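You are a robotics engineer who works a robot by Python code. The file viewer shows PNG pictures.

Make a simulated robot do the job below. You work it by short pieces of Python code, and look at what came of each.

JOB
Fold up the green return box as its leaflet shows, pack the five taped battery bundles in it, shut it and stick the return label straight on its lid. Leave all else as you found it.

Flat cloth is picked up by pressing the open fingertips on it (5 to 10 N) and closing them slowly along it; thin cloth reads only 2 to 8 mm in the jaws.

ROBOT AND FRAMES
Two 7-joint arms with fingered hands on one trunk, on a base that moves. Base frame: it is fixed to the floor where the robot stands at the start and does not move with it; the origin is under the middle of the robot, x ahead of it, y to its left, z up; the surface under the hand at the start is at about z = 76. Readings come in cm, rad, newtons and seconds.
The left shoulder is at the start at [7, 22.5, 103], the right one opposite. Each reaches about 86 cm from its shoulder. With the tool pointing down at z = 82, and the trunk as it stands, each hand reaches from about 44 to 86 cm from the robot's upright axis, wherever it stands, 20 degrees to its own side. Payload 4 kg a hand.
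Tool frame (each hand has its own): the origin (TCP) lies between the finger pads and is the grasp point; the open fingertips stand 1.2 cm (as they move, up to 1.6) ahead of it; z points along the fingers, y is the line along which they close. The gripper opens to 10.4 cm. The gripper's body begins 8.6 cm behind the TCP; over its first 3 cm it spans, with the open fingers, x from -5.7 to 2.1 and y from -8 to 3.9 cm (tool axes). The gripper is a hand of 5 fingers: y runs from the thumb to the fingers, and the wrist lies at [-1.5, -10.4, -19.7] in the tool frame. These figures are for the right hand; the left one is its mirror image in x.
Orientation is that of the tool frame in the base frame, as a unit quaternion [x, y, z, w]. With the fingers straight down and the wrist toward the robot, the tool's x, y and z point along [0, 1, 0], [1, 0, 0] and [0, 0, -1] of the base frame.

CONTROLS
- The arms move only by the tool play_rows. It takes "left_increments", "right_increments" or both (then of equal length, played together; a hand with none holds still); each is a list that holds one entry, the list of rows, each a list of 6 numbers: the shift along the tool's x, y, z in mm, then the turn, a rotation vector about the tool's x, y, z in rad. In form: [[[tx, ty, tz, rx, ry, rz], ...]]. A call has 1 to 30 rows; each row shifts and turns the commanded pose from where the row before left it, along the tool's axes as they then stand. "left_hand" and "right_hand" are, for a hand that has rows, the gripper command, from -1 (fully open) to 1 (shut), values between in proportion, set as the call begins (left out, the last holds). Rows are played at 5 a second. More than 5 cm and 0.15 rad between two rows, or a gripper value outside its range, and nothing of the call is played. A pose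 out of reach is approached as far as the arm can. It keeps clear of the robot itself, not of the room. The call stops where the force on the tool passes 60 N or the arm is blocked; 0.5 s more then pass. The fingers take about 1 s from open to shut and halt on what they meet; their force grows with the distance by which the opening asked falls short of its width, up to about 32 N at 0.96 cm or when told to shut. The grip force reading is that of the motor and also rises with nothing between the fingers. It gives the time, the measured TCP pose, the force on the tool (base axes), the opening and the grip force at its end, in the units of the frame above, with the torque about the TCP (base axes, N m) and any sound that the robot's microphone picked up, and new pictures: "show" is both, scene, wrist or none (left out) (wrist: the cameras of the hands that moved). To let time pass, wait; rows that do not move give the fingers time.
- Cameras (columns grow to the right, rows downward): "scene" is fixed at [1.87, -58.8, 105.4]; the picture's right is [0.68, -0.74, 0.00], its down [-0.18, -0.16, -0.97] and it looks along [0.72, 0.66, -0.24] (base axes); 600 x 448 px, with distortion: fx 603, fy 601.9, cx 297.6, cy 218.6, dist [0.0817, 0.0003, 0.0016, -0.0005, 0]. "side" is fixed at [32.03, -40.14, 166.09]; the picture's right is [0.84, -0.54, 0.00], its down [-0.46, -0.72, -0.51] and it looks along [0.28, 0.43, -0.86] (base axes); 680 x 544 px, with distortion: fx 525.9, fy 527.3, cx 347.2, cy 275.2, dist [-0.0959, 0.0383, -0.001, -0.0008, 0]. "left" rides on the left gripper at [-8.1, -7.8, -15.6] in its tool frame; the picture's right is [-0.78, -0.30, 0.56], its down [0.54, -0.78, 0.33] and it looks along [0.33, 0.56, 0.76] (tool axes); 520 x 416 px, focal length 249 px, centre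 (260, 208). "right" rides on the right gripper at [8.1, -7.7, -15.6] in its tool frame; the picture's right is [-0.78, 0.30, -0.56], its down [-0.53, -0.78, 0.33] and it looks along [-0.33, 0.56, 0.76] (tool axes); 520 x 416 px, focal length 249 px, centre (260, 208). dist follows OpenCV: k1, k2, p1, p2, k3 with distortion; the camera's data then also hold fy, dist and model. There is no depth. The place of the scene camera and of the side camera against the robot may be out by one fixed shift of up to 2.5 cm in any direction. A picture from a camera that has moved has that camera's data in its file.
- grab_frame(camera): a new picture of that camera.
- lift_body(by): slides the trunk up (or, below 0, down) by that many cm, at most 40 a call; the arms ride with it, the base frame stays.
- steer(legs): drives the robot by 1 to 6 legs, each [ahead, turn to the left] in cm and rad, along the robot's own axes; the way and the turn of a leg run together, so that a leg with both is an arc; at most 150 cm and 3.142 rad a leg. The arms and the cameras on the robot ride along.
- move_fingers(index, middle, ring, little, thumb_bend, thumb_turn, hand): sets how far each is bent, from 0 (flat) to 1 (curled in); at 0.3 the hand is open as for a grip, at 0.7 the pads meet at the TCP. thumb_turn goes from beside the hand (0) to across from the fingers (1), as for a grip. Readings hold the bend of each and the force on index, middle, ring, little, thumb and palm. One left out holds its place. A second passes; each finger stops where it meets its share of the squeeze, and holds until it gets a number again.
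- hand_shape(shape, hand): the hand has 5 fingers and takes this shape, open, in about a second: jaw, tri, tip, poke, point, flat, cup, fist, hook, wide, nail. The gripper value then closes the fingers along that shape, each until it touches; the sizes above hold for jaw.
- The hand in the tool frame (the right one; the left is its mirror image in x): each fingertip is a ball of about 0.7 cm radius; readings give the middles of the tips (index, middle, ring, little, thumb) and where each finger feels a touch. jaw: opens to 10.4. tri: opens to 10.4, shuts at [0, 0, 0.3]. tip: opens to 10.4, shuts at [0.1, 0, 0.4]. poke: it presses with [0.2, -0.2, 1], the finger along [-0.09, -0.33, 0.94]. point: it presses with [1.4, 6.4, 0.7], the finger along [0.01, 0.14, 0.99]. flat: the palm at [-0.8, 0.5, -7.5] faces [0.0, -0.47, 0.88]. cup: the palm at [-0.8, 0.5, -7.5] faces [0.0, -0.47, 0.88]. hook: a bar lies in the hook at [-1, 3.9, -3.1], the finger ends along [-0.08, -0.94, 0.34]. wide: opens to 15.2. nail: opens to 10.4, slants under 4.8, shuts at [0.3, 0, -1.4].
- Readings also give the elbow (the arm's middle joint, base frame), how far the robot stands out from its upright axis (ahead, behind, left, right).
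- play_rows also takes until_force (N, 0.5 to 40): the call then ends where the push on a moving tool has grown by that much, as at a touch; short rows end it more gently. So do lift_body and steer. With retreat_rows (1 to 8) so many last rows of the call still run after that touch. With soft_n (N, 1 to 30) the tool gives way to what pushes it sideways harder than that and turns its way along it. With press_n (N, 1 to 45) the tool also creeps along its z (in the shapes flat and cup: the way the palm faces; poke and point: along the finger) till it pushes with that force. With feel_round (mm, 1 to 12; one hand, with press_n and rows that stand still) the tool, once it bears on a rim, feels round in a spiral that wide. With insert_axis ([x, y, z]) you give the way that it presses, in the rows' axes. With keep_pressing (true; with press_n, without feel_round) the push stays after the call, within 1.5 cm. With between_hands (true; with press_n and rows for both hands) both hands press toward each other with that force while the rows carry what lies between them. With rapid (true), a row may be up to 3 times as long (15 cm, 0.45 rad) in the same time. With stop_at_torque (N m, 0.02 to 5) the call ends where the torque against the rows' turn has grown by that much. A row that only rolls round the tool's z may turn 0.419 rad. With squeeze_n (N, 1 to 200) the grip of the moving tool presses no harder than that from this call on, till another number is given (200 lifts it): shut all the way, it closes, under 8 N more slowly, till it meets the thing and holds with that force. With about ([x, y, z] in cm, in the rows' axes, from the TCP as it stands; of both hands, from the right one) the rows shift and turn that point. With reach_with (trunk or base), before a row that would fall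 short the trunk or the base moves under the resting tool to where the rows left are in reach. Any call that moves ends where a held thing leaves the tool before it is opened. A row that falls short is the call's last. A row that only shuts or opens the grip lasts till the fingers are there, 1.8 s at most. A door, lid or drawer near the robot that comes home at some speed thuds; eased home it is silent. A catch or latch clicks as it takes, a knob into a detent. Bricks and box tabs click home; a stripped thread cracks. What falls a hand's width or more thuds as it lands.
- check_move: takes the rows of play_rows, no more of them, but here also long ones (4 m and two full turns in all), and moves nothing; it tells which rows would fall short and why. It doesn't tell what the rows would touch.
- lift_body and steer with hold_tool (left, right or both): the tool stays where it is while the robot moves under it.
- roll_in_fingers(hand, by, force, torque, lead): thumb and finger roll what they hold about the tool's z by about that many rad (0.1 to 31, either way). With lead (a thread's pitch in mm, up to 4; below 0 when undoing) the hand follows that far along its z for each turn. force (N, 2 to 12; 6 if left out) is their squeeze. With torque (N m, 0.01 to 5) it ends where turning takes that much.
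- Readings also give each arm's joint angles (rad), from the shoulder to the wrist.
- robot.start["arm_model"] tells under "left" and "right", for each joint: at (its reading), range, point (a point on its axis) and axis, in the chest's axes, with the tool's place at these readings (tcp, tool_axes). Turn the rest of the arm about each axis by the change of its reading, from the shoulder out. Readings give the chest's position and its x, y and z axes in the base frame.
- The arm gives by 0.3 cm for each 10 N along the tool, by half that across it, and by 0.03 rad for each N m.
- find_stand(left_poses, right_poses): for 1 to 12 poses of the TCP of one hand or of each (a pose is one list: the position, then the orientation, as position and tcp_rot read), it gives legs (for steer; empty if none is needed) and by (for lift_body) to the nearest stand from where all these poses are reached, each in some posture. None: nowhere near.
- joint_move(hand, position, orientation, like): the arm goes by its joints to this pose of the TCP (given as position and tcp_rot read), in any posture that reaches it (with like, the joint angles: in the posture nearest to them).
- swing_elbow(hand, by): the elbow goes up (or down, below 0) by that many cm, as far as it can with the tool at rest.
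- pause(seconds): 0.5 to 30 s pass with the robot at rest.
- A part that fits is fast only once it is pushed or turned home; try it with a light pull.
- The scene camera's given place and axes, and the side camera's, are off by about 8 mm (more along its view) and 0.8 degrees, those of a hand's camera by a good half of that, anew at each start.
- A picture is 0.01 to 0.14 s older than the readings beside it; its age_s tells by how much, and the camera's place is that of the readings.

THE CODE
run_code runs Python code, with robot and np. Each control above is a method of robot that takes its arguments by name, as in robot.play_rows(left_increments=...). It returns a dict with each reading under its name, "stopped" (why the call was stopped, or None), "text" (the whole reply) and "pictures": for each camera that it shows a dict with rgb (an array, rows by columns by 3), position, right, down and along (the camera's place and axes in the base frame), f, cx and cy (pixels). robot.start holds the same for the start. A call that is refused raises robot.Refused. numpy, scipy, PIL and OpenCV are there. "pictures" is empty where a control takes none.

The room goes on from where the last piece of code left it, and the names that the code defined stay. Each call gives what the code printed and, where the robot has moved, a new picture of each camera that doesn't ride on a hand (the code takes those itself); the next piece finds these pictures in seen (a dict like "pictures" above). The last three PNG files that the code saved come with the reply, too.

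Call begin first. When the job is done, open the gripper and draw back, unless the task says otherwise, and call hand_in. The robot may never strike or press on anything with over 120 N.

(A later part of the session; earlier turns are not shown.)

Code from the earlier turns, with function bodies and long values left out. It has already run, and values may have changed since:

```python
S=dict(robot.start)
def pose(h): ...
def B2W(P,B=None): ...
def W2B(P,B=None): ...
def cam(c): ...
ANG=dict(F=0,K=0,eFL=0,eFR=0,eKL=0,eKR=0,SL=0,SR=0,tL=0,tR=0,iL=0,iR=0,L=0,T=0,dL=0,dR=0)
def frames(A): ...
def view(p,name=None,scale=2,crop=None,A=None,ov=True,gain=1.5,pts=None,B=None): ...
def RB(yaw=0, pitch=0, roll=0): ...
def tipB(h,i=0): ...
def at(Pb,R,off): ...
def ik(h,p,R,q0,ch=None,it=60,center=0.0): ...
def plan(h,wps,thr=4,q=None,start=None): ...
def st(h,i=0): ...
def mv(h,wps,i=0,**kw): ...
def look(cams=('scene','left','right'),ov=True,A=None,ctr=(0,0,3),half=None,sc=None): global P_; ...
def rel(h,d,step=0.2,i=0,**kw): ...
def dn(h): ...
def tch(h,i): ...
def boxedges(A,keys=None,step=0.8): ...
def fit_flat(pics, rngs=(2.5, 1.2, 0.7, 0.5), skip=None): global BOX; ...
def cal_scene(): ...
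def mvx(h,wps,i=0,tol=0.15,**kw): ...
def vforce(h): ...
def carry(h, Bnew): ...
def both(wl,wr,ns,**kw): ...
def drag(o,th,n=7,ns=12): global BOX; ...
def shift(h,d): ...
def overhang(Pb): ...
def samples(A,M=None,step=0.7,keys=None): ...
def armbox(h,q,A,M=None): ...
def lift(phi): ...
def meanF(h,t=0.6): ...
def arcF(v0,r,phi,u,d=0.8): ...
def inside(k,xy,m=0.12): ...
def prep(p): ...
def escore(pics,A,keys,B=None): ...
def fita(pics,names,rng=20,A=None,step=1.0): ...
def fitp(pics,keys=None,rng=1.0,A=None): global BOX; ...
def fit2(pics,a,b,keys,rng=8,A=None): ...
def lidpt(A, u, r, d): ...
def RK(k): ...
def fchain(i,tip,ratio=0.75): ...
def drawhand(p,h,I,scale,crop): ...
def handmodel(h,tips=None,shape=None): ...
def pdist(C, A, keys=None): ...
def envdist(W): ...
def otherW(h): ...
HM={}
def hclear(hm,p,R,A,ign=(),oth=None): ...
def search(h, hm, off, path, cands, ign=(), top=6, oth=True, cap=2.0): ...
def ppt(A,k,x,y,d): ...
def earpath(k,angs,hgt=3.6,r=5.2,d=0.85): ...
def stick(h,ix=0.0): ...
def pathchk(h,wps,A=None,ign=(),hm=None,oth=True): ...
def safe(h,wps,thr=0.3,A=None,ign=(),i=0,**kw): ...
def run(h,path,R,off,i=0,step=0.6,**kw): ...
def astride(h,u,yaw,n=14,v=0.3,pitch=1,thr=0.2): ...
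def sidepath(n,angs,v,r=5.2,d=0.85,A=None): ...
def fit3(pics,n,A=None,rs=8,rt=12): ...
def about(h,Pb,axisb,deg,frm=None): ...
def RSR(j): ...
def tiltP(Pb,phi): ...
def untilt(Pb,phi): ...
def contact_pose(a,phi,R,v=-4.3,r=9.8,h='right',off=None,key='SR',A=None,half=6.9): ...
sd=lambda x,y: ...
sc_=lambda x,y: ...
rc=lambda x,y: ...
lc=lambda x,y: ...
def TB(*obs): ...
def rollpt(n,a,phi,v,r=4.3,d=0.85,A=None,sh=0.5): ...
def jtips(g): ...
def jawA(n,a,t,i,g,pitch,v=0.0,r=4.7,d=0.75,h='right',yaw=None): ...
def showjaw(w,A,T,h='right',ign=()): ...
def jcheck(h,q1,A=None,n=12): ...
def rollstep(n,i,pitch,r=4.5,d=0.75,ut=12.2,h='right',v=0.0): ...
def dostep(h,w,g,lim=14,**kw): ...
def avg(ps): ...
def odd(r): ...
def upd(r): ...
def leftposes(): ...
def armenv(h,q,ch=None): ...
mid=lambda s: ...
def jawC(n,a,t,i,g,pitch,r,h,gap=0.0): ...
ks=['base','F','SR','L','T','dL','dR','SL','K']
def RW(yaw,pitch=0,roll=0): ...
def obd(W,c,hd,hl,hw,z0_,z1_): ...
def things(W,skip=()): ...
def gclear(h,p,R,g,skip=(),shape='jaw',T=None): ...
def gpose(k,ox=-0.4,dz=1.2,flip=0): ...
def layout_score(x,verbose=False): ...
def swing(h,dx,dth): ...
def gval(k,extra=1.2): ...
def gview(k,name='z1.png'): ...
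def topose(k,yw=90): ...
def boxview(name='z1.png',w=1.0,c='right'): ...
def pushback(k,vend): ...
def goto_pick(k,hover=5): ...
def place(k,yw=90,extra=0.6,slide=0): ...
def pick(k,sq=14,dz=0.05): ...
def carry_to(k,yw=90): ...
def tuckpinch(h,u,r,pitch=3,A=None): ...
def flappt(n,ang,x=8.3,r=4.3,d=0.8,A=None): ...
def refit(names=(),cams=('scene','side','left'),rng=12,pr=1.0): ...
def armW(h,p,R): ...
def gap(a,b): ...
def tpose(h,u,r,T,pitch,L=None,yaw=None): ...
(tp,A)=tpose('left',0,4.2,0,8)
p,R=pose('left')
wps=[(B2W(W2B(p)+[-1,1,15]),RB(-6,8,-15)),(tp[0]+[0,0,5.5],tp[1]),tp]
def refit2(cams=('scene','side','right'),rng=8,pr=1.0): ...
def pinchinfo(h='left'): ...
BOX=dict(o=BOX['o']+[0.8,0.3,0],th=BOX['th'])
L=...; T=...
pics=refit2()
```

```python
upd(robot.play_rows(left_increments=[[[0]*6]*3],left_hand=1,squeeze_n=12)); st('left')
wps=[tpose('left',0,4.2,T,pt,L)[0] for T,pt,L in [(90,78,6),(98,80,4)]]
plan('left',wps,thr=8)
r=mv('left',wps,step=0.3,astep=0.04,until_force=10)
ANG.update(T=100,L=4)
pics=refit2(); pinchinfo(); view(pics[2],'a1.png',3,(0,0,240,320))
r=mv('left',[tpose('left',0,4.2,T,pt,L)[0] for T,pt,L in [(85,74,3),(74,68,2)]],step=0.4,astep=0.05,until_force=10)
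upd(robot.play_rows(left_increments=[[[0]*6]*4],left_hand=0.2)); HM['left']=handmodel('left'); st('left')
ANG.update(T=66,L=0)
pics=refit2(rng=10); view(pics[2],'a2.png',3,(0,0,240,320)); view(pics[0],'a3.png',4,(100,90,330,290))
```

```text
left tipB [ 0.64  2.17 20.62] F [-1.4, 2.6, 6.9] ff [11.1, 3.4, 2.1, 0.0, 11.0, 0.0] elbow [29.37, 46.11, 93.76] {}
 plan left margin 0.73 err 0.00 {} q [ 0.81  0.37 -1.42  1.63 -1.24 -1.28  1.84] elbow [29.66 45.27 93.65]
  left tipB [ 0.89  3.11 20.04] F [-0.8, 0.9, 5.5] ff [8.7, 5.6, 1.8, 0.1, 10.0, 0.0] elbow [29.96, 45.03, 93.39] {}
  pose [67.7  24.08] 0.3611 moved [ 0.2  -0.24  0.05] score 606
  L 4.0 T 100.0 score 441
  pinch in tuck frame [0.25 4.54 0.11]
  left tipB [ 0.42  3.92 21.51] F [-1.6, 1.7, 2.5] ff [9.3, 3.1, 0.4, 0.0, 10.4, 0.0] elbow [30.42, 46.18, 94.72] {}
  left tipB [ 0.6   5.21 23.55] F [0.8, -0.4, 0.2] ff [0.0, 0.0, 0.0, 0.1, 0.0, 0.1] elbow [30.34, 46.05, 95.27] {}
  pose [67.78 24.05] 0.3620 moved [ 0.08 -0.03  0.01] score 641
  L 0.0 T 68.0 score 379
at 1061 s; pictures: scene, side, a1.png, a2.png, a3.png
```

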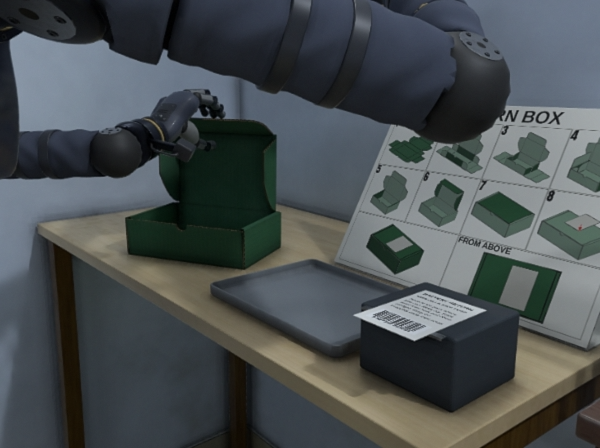

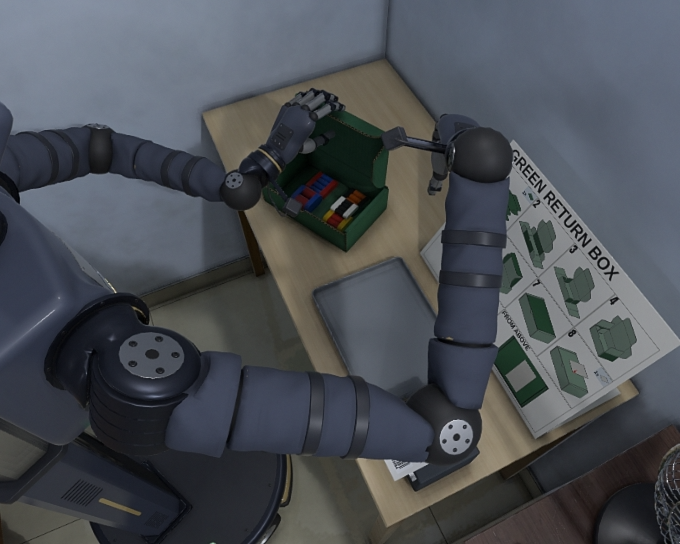

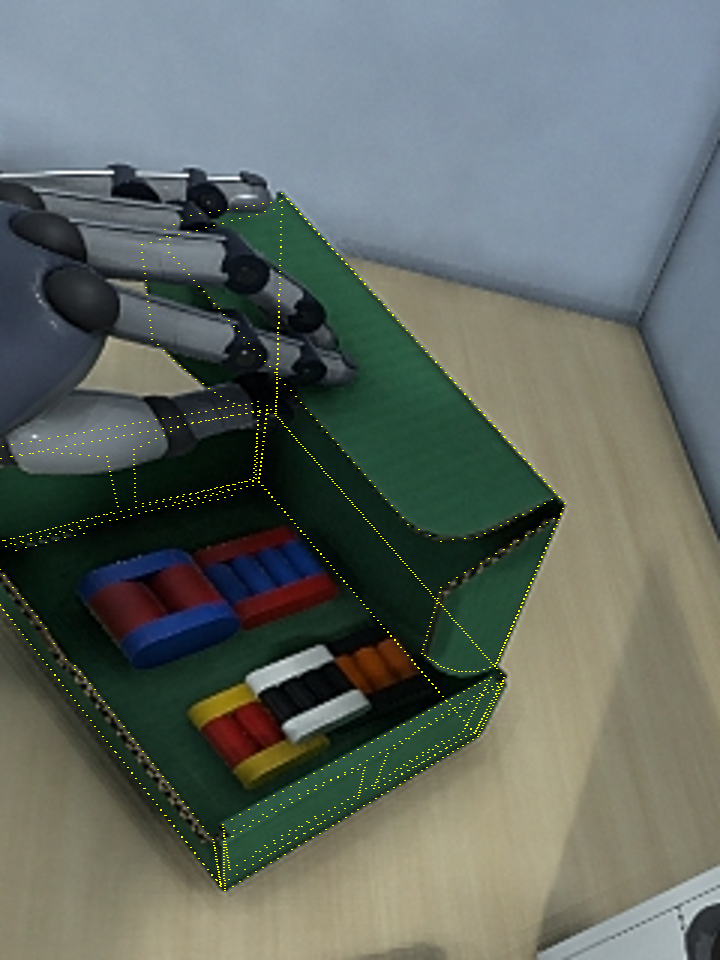

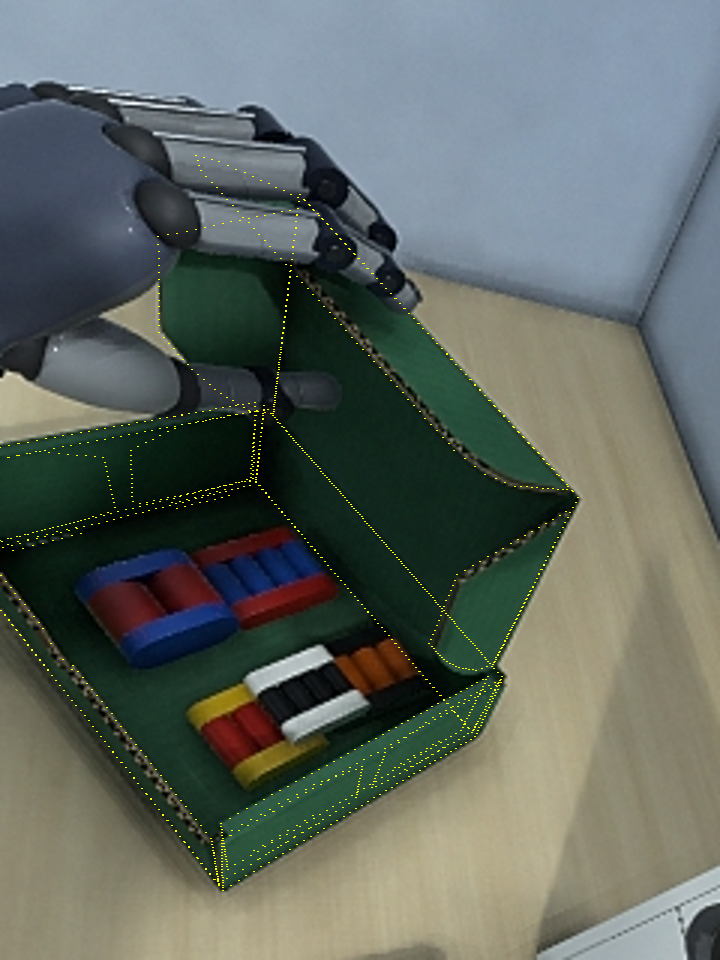

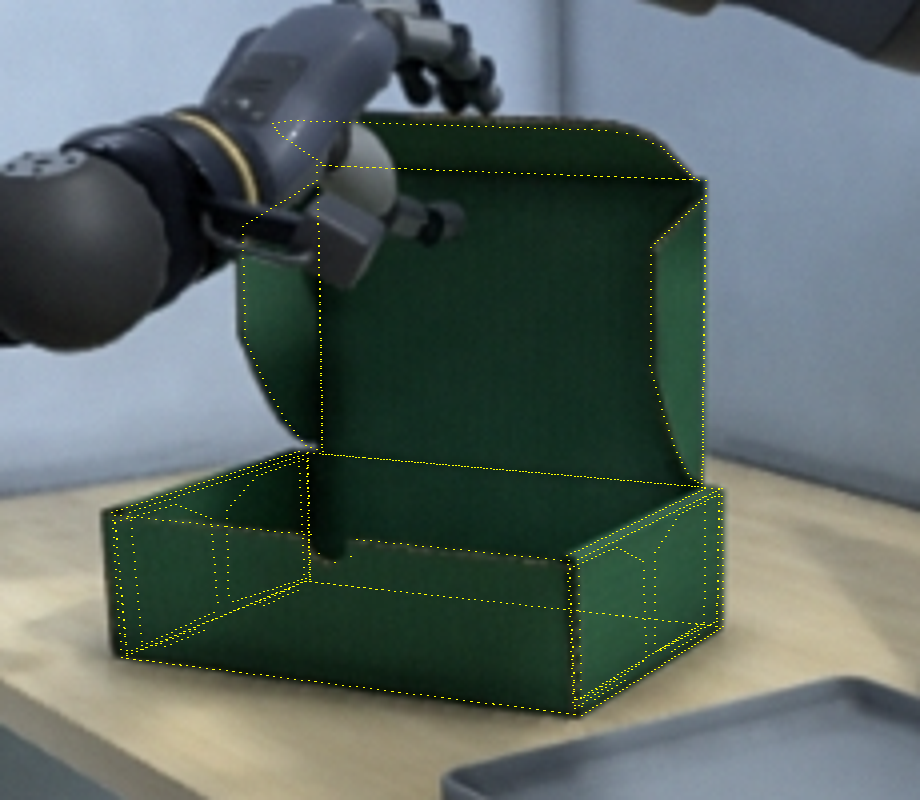

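```python
ANG['T']=65
p,R=pose('left')
w1=(p+R.apply([0,0,-4.5]),R); w2=(B2W([-1,-2,28]),RB(0,30))
safe('left',[w1,w2],thr=0.5)
pics=[cam(c) for c in ('scene','side','right','left')]
fitp(pics,keys=ks); fit2(pics,'L','T',['L','T','dL','dR'],6); fita(pics,['dL','dR','F'],6)
look(('scene','side','left'))
def ltips(g): return jtips(g)*[-1,1,1]
for g in (-1,-0.5,0): print(g,ltips(g).round(2).tolist())
def lidpose(L,pitch,g,s=3.5,u=0,T=65,d=0.8):
    A=dict(ANG,L=L,T=T); R=RB(0,pitch); t=ltips(g); off=np.array([0,t[:2,1].mean(),t[:2,2].mean()])
    return at(ppt(A,'L',u,13.96-s,d),R,off),A
for s in (2.5,3.5):
  for L,pt in [(0,-10),(0,0),(0,8),(20,0),(20,10),(40,10),(40,20),(55,20),(55,30)]:
    for g in (-1,):
        (p,R),A=lidpose(L,pt,g,s); hm=handmodel('left',ltips(g),'jaw')
        q,e,m,pts=ik('left',p,R,np.array([1.27,0.19,-0.97,1.42,0.52,-1.53,0.84]),center=0.2,it=40)
        print(s,L,pt,g,hclear(hm,p,R,A,[('L','ixD'),('L','midD'),('L','ringD')])[:3],'m %.2f'%m)
```

```text
path [(0.53, 'T', 'ixD'), (4.6, 'L', 'midD'), (7.93, 'dL', 'litD'), (9.7, 'dR', 'thD')]
 plan left margin 0.21 err 0.00 {} q [ 1.04  0.22 -0.98  2.01 -0.01 -1.79  1.01] elbow [36.37 42.68 99.48]
  left tipB [-0.27  0.59 29.13] F [-0.3, -0.6, 0.5] ff [0.0, 0.1, 0.0, 0.0, 0.0, 0.0] elbow [36.65, 42.55, 99.41] {}
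  pose [67.77 24.06] 0.3638 moved [-0.01  0.01  0.03] score 1305
  L 0.0 T 67.0 score 656
  dL 83.0 score 94/87;  dR 90.0 score 143/129;  F 88.0 score 166/144;
-1 [[-0.61, 5.87, 0.21], [1.12, 5.87, 0.42], [2.72, 5.91, 0.03], [4.27, 5.7, -1.97], [0.06, -5.92, 0.17]]
-0.5 [[-0.62, 4.55, 0.34], [1.07, 4.58, 0.48], [2.68, 4.7, -0.02], [4.32, 4.81, -1.28], [0.03, -4.67, 0.3]]
0 [[-0.65, 3.31, 0.35], [1.07, 3.28, 0.35], [2.67, 3.39, 0.0], [4.22, 3.6, -1.3], [-0.02, -3.31, 0.36]]
2.5 0 -10 -1 [(0.12, 'L', 'litD'), (0.14, 'T', 'ixM'), (5.17, 'dL', 'litD')] m 0.40
2.5 0 0 -1 [(-0.3, 'L', 'ixM'), (-0.3, 'T', 'ixM'), (5.12, 'dL', 'litD')] m 0.43
2.5 0 8 -1 [(-0.59, 'L', 'litD'), (-0.57, 'T', 'ixM'), (5.1, 'dL', 'litD')] m 0.45
2.5 20 0 -1 [(0.51, 'L', 'ixM'), (0.54, 'T', 'litD'), (5.24, 'dL', 'litD')] m 0.36
2.5 20 10 -1 [(0.12, 'L', 'litD'), (0.14, 'T', 'ixM'), (5.17, 'dL', 'litD')] m 0.36
2.5 40 10 -1 [(0.8, 'L', 'ixM'), (0.94, 'T', 'litD'), (5.33, 'dL', 'litD')] m 0.30
2.5 40 20 -1 [(0.51, 'L', 'ixM'), (0.54, 'T', 'litD'), (5.24, 'dL', 'litD')] m 0.32
2.5 55 20 -1 [(0.93, 'L', 'ixM'), (1.14, 'T', 'litD'), (5.28, 'F', 'thD')] m 0.30
2.5 55 30 -1 [(0.66, 'L', 'ixM'), (0.74, 'T', 'litD'), (3.58, 'F', 'thD')] m 0.39
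3.5 0 -10 -1 [(0.03, 'L', 'ixM'), (0.09, 'T', 'ixP'), (5.15, 'dL', 'litD')] m 0.41
3.5 0 0 -1 [(-0.49, 'L', 'ixM'), (-0.38, 'T', 'ixP'), (5.07, 'dL', 'litM')] m 0.44
3.5 0 8 -1 [(-0.89, 'L', 'ixM'), (-0.74, 'T', 'ixP'), (5.01, 'dL', 'litM')] m 0.46
3.5 20 0 -1 [(0.51, 'L', 'ixM'), (0.66, 'T', 'ixM'), (5.22, 'dL', 'litD')] m 0.37
3.5 20 10 -1 [(0.03, 'L', 'ixM'), (0.09, 'T', 'ixP'), (5.15, 'dL', 'litD')] m 0.38
3.5 40 10 -1 [(0.8, 'L', 'ixM'), (1.18, 'T', 'ixM'), (5.32, 'dL', 'litD')] m 0.32
3.5 40 20 -1 [(0.51, 'L', 'ixM'), (0.66, 'T', 'ixM'), (4.44, 'F', 'thD')] m 0.35
3.5 55 20 -1 [(0.93, 'L', 'ixM'), (1.44, 'T', 'ixM'), (4.28, 'F', 'thD')] m 0.33
3.5 55 30 -1 [(0.66, 'L', 'ixM'), (0.92, 'T', 'ixM'), (2.61, 'F', 'thD')] m 0.42
at 1063 s; pictures: scene, side, v_scene.png, v_side.png, v_left.png
```

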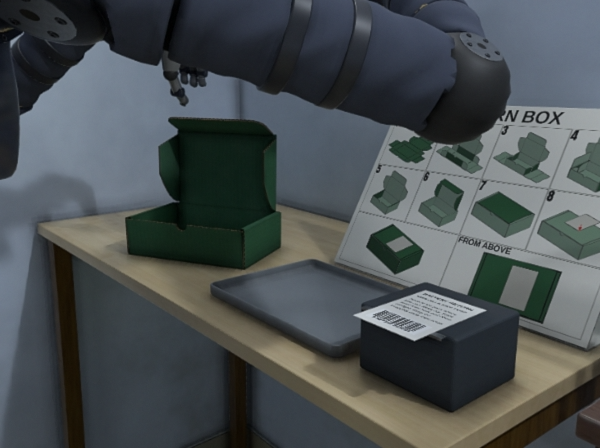

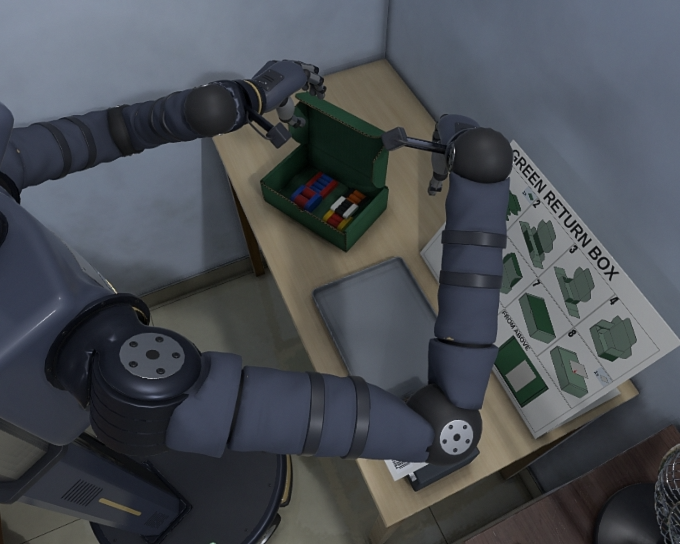

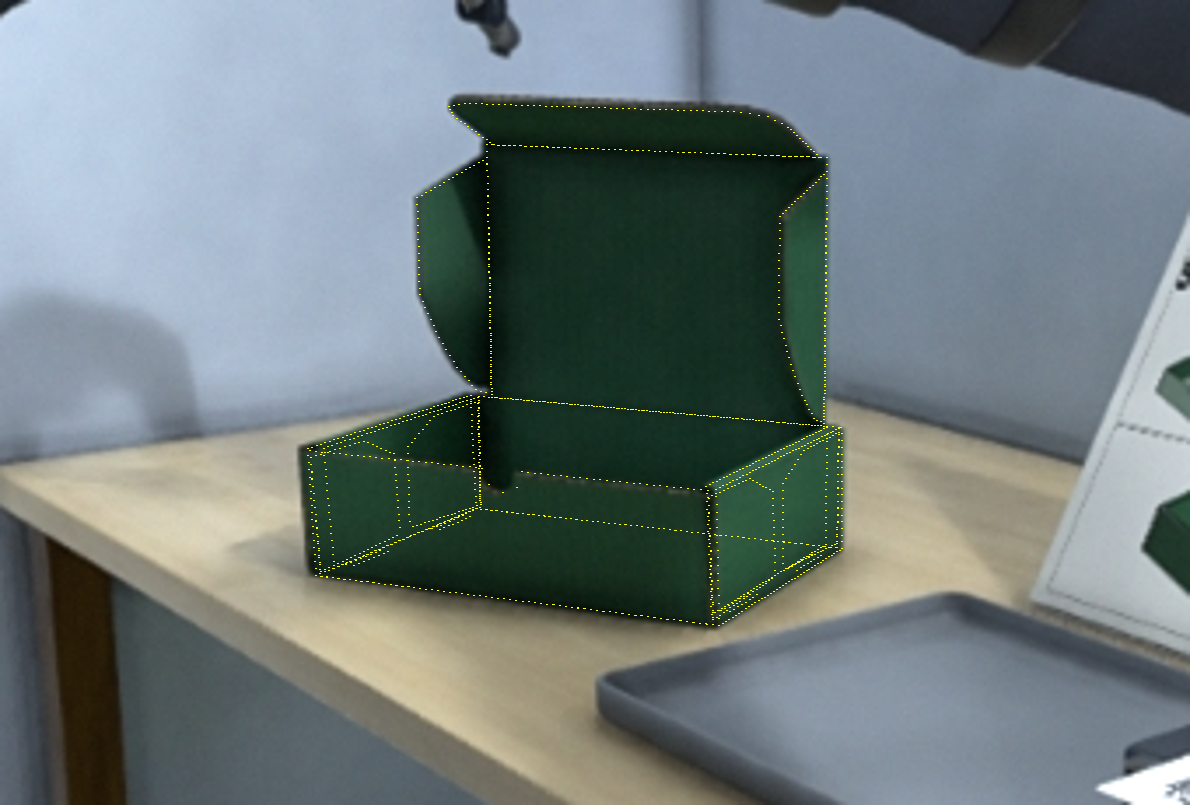

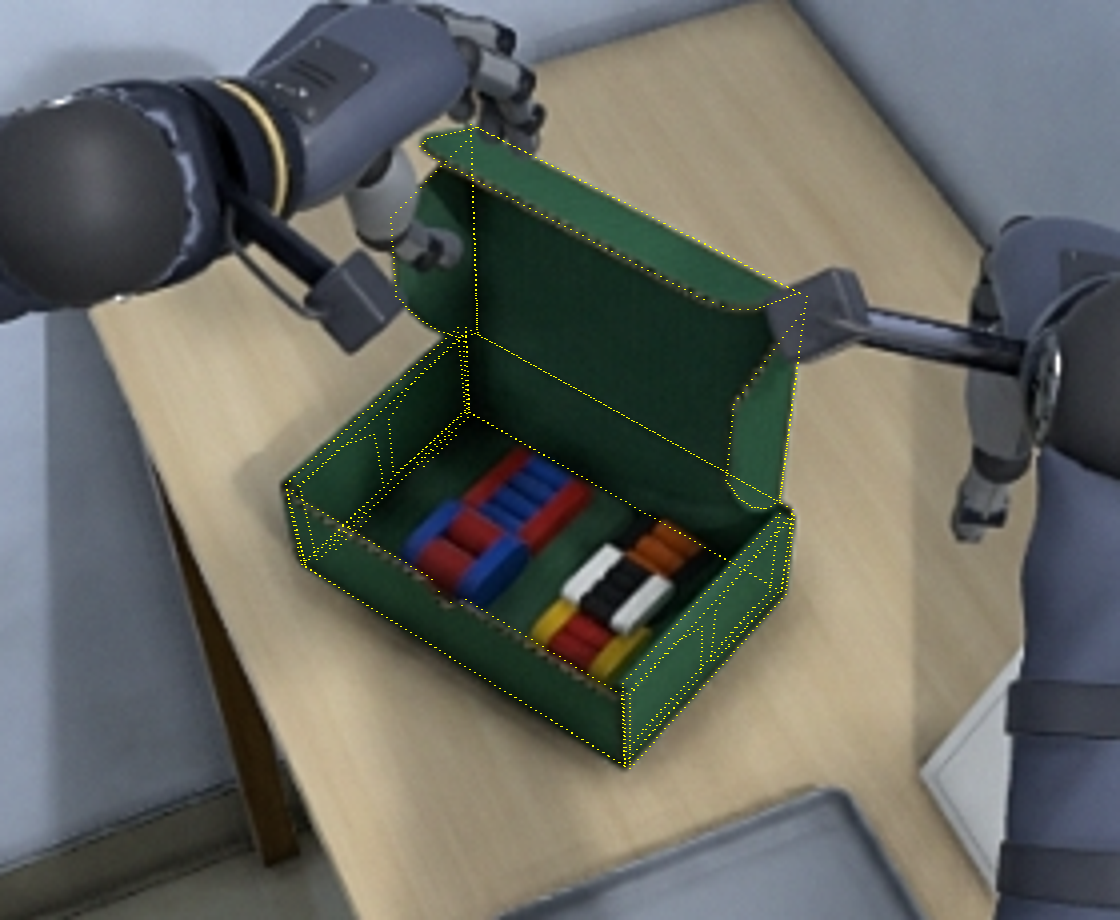

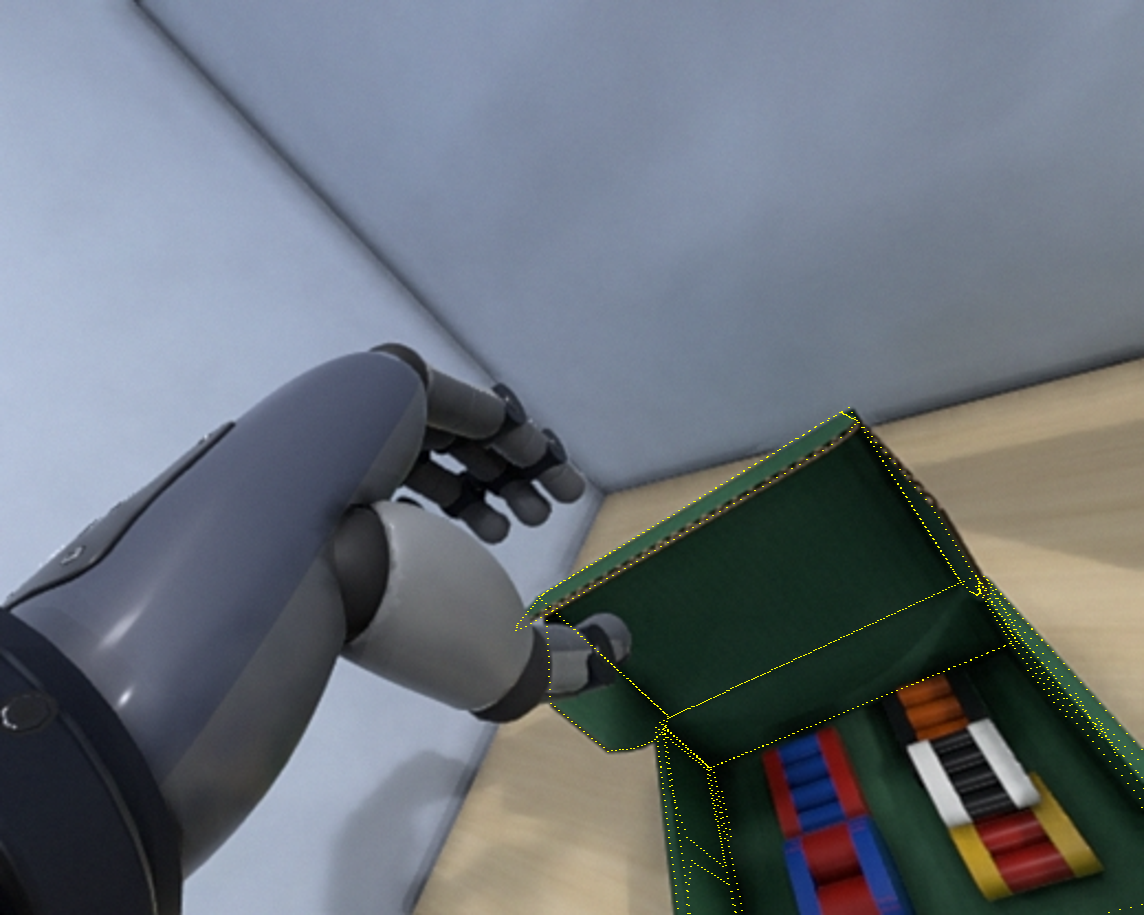

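```python
ANG.update(dL=85,T=66)
def sub(hm,pref): 
    C,Rr,nm=hm; m=np.array([n.startswith(pref) for n in nm]); return C[m],Rr[m],nm[m]
print(set(handmodel('left')[2]))
q0=np.array([1.27,0.19,-0.97,1.42,0.52,-1.53,0.84])
for pt in (-10,-3,5):
  for L in (0,15,30,45,55,60):
    row=[]
    for g in (-1,-0.75,-0.5,-0.25,0,0.1):
        (p,R),A=lidpose(L,pt,g,2.5,T=66); hm=sub(handmodel('left',ltips(g),'jaw'),('th','palm'))
        row.append(hclear(hm,p,R,A)[0][0])
    q,e,m,pts=ik('left',p,R,q0,center=0.3,it=60)
    th=W2B(p+R.apply(ltips(g)[4])); loc=(np.linalg.inv(frames(A)['T'])@np.r_[th,1])[1:3]
    print(pt,L,row,'m %.2f'%m,'thumb in tuck',loc.round(1),pts[3].round(0),q.round(2))
```

```text
{np.str_('thenar'), np.str_('litD'), np.str_('cam'), np.str_('midM'), np.str_('wrist'), np.str_('thP'), np.str_('palm'), np.str_('litP'), np.str_('ixM'), np.str_('litM'), np.str_('flange'), np.str_('ixP'), np.str_('ringM'), np.str_('ringP'), np.str_('midP'), np.str_('ringD'), np.str_('midD'), np.str_('ixD'), np.str_('thD'), np.str_('camarm')}
-10 0 [2.97, 2.34, 1.76, 0.85, -0.1, -0.43] m 0.55 thumb in tuck [4.1 3.7] [ 41.  42. 113.] [ 1.48  0.18 -1.37  1.16  1.01 -1.46  1.01]
-10 15 [3.28, 2.16, 1.04, -0.1, -0.83, -0.9] m 0.53 thumb in tuck [4.4 2.1] [ 40.  44. 113.] [ 1.5   0.23 -1.42  1.32  1.05 -1.48  1.13]
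-10 30 [3.09, 1.81, 0.54, -0.67, -0.33, -0.32] m 0.52 thumb in tuck [4.2 0.5] [ 39.  45. 113.] [ 1.51  0.28 -1.47  1.46  1.06 -1.49  1.23]
-10 45 [3.77, 2.66, 1.71, 0.99, 0.32, 0.15] m 0.51 thumb in tuck [ 3.6 -1. ] [ 39.  46. 113.] [ 1.49  0.31 -1.5   1.57  1.04 -1.49  1.32]
-10 55 [4.82, 3.84, 3.0, 2.15, 1.29, 1.04] m 0.51 thumb in tuck [ 3.  -1.9] [ 38.  46. 112.] [ 1.47  0.32 -1.51  1.63  1.01 -1.5   1.37]
-10 60 [5.44, 4.49, 3.61, 2.67, 1.73, 1.45] m 0.50 thumb in tuck [ 2.7 -2.3] [ 38.  47. 111.] [ 1.45  0.32 -1.52  1.65  0.99 -1.5   1.38]
-3 0 [2.83, 2.35, 1.66, 1.0, 0.29, -0.03] m 0.56 thumb in tuck [3.9 4.4] [ 40.  44. 111.] [ 1.42  0.22 -1.34  1.3   0.85 -1.45  1.1 ]
-3 15 [3.23, 2.38, 1.39, 0.4, -0.44, -0.46] m 0.53 thumb in tuck [4.3 2.9] [ 39.  45. 111.] [ 1.45  0.27 -1.4   1.45  0.88 -1.48  1.2 ]
-3 30 [3.13, 1.93, 0.73, -0.49, -0.66, -0.67] m 0.51 thumb in tuck [4.3 1.3] [ 39.  46. 112.] [ 1.45  0.3  -1.45  1.57  0.89 -1.5   1.3 ]
-3 45 [3.28, 2.06, 0.92, 0.12, -0.41, -0.53] m 0.49 thumb in tuck [ 4.  -0.3] [ 38.  47. 111.] [ 1.44  0.33 -1.48  1.67  0.87 -1.52  1.39]
-3 55 [4.05, 2.98, 2.09, 1.35, 0.62, 0.43] m 0.48 thumb in tuck [ 3.5 -1.2] [ 38.  47. 110.] [ 1.41  0.34 -1.49  1.72  0.83 -1.53  1.43]
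-3 60 [4.59, 3.58, 2.75, 1.93, 1.11, 0.87] m 0.47 thumb in tuck [ 3.2 -1.7] [ 38.  47. 110.] [ 1.39  0.34 -1.49  1.74  0.81 -1.54  1.44]
5 0 [1.92, 2.21, 1.8, 1.2, 0.43, 0.18] m 0.56 thumb in tuck [3.5 5.2] [ 39.  44. 108.] [ 1.34  0.25 -1.31  1.44  0.65 -1.45  1.17]
5 15 [2.97, 2.34, 1.76, 0.85, -0.1, -0.43] m 0.51 thumb in tuck [4.1 3.7] [ 39.  46. 109.] [ 1.36  0.29 -1.36  1.57  0.67 -1.5   1.26]
5 30 [3.28, 2.16, 1.04, -0.1, -0.83, -0.9] m 0.47 thumb in tuck [4.4 2.1] [ 38.  46. 109.] [ 1.36  0.32 -1.4   1.68  0.67 -1.53  1.35]
5 45 [3.09, 1.81, 0.54, -0.67, -0.33, -0.32] m 0.44 thumb in tuck [4.2 0.5] [ 38.  47. 108.] [ 1.34  0.34 -1.43  1.77  0.64 -1.57  1.42]
5 55 [3.39, 2.2, 1.12, 0.37, -0.2, -0.33] m 0.42 thumb in tuck [ 3.9 -0.5] [ 37.  47. 107.] [ 1.3   0.34 -1.44  1.81  0.6  -1.59  1.45]
5 60 [3.77, 2.66, 1.71, 0.99, 0.32, 0.15] m 0.41 thumb in tuck [ 3.6 -1. ] [ 37.  47. 106.] [ 1.28  0.35 -1.44  1.83  0.58 -1.6   1.46]
at 1063 s; pictures: none, as the robot has not moved
```

```python
gL=-0.8
upd(robot.play_rows(left_increments=[[[0]*6]*3],left_hand=gL,squeeze_n=10)); HM['left']=handmodel('left')
upd(robot.swing_elbow(hand='left',by=6)); print(S['left_joint angles'])
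w0=lidpose(0,-6,gL,2.6,d=2.0)[0]
safe('left',[(B2W([0,3,28]),RB(0,12)),(w0[0]+[0,0,7.5],w0[1]),w0],thr=0.5)
print(S['left_joint angles'])
r=mv('left',[lidpose(L,-6,gL,2.6,d=0.75)[0] for L in (0,10,20,30,40)],step=0.6,until_force=6)
ANG['L']=40
pics=[cam(c) for c in ('scene','side','right','left')]
fitp(pics,keys=['base','F','SR','SL','L','T']); fit2(pics,'L','T',['L','T','dL','dR'],6); fita(pics,['dL','dR'],6)
look(('scene','right','left'))
```

```text
[1.246, 0.323, -1.201, 2.009, 0.176, -1.773, 1.264]
 path [(1.03, 'L', 'midD'), (1.05, 'T', 'midD'), (5.48, 'dL', 'litD'), (8.81, 'dR', 'ixM')]
 plan left margin 0.27 err 0.00 {} q [ 1.26  0.15 -1.05  1.31  0.66 -1.62  0.95] elbow [ 39.97  41.41 105.93]
  left tipB [ 0.6   9.97 17.48] F [-0.6, 0.0, 0.0] ff [0.0, 0.0, 0.0, 0.1, 0.1, 0.0] elbow [39.92, 41.72, 106.35] {}
[1.276, 0.162, -1.086, 1.311, 0.691, -1.604, 0.976]
  left tipB [ 0.7   1.56 15.83] F [2.3, 0.7, 1.6] ff [0.6, 1.5, 0.0, 0.1, 0.0, 0.1] elbow [37.69, 44.07, 103.54] {}
  pose [68.85 24.49] 0.3822 moved [1.08 0.42 0.28] score 408
  L 38.0 T 74.0 score 240
  dL 79.0 score 15/14;  dR 86.0 score 40/35;
at 1072 s; pictures: scene, side, v_scene.png, v_right.png, v_left.png
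```

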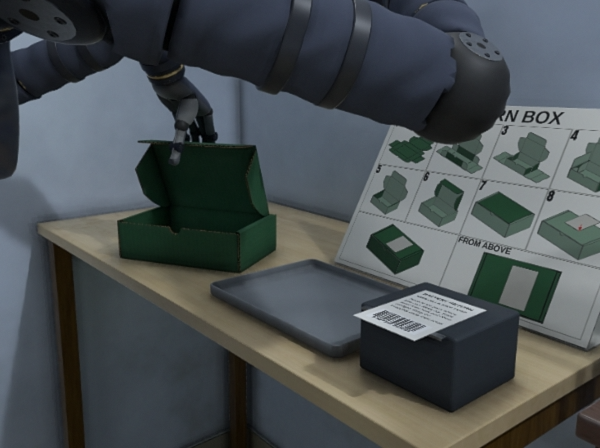

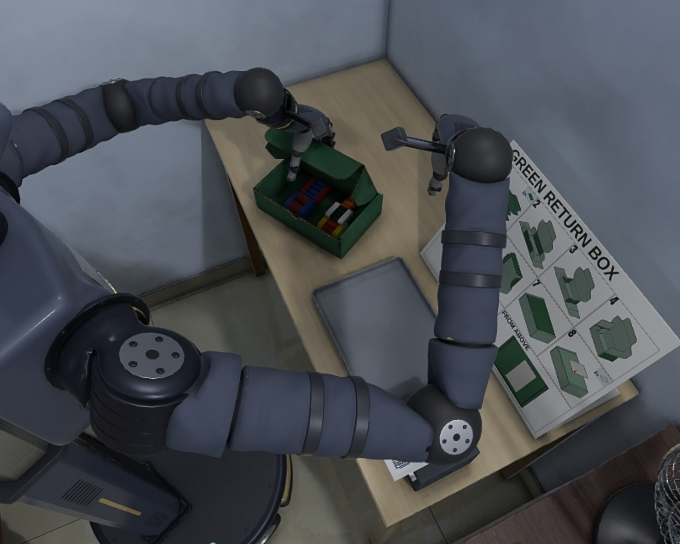

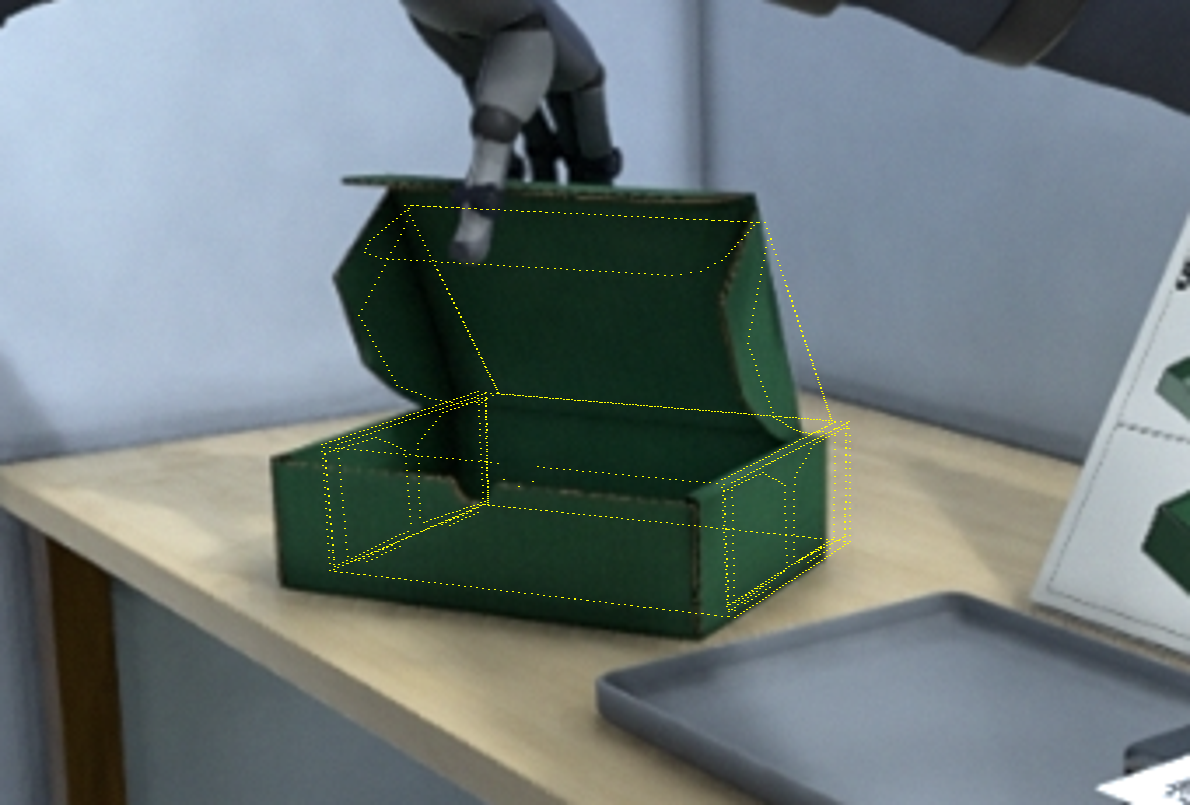

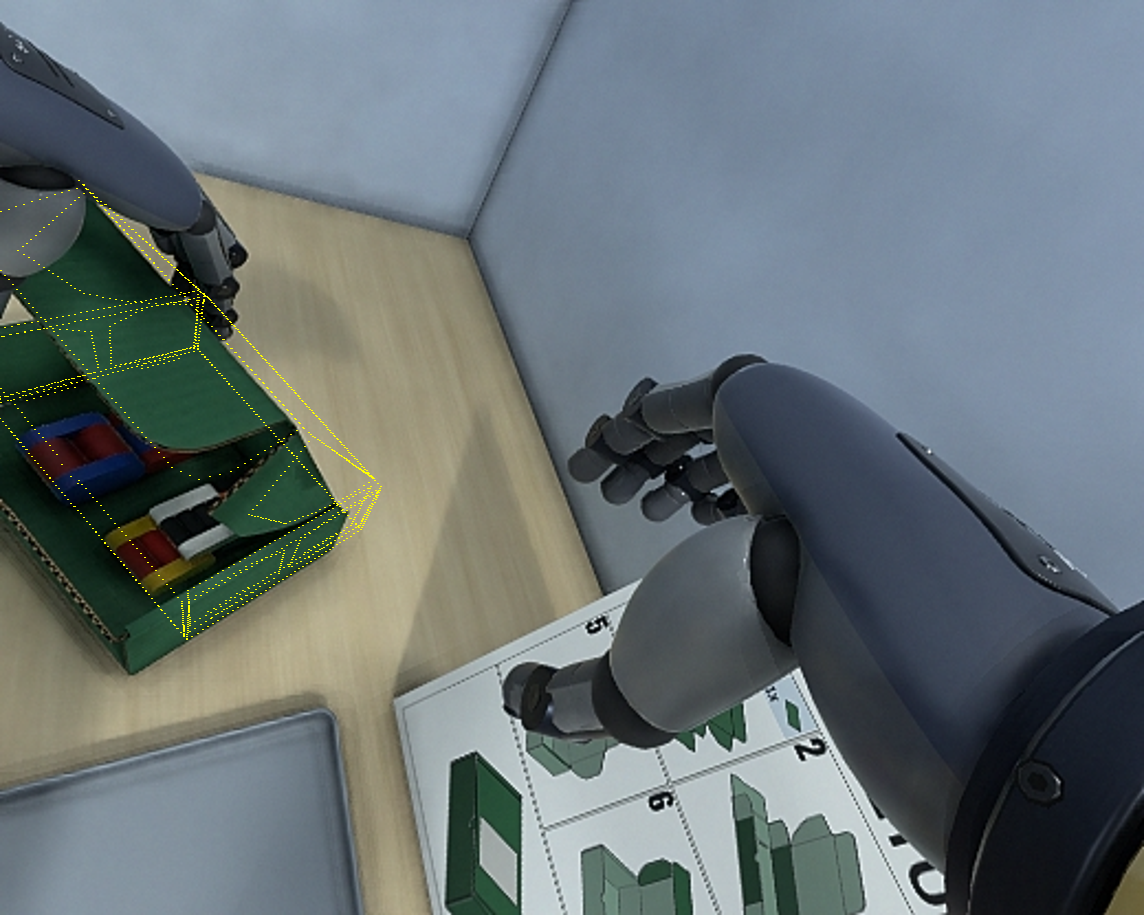

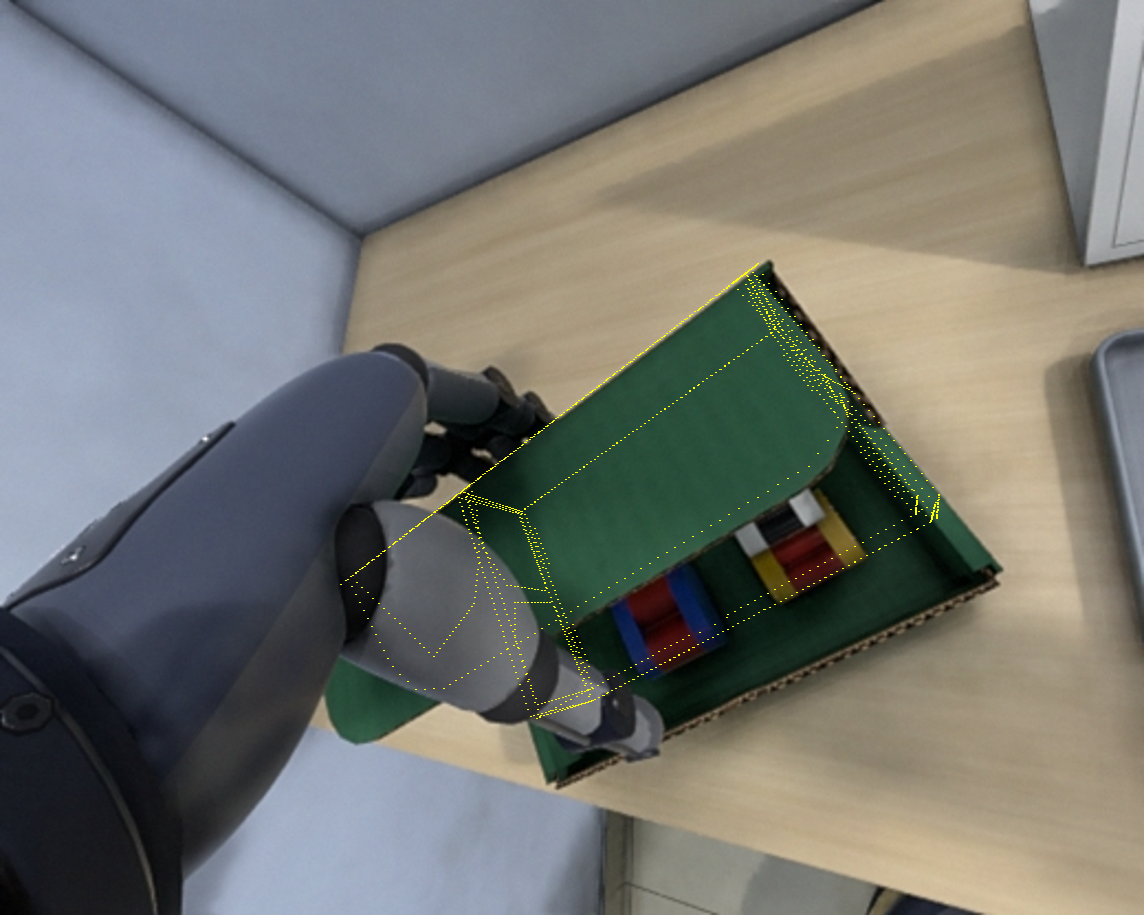

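```python
BOX=dict(o=np.array([65.7,23.2,76.47]),th=0.37); ANG.update(L=28,T=66,dL=85,dR=90,K=89)
def refit3(cams=('scene','side','right','left'),rng=6,pr=1.0,dT=True):
    pics=[cam(c) for c in cams]
    fitp(pics,keys=['base','F','SR','SL','tR'],rng=pr)
    fit2(pics,'L','T',['L','T','dL','dR'],rng)
    return pics
pics=refit3(); fit2(pics,'K','L',['K','L','T','dL','dR'],4); fitp(pics,keys=ks,rng=0.3)
def inlid(h='left',i=0,k='L'): return (np.linalg.inv(frames(ANG)[k])@np.r_[tipB(h,i),1])[:3].round(2)
print(inlid(),inlid(i=4,k='T'))
look(('scene','right','left'))
```

```text
pose [65.75 23.23] 0.3743 moved [0.05 0.03 0.07] score 721
  L 24.0 T 66.0 score 534
  K 89.0 L 24.0 score 562
  pose [65.73 23.24] 0.3751 moved [-0.02  0.02  0.01] score 1195
[ 0.7  10.07 -0.47] [-0.06  8.89  2.26]
at 1072 s; pictures: v_scene.png, v_right.png, v_left.png
```

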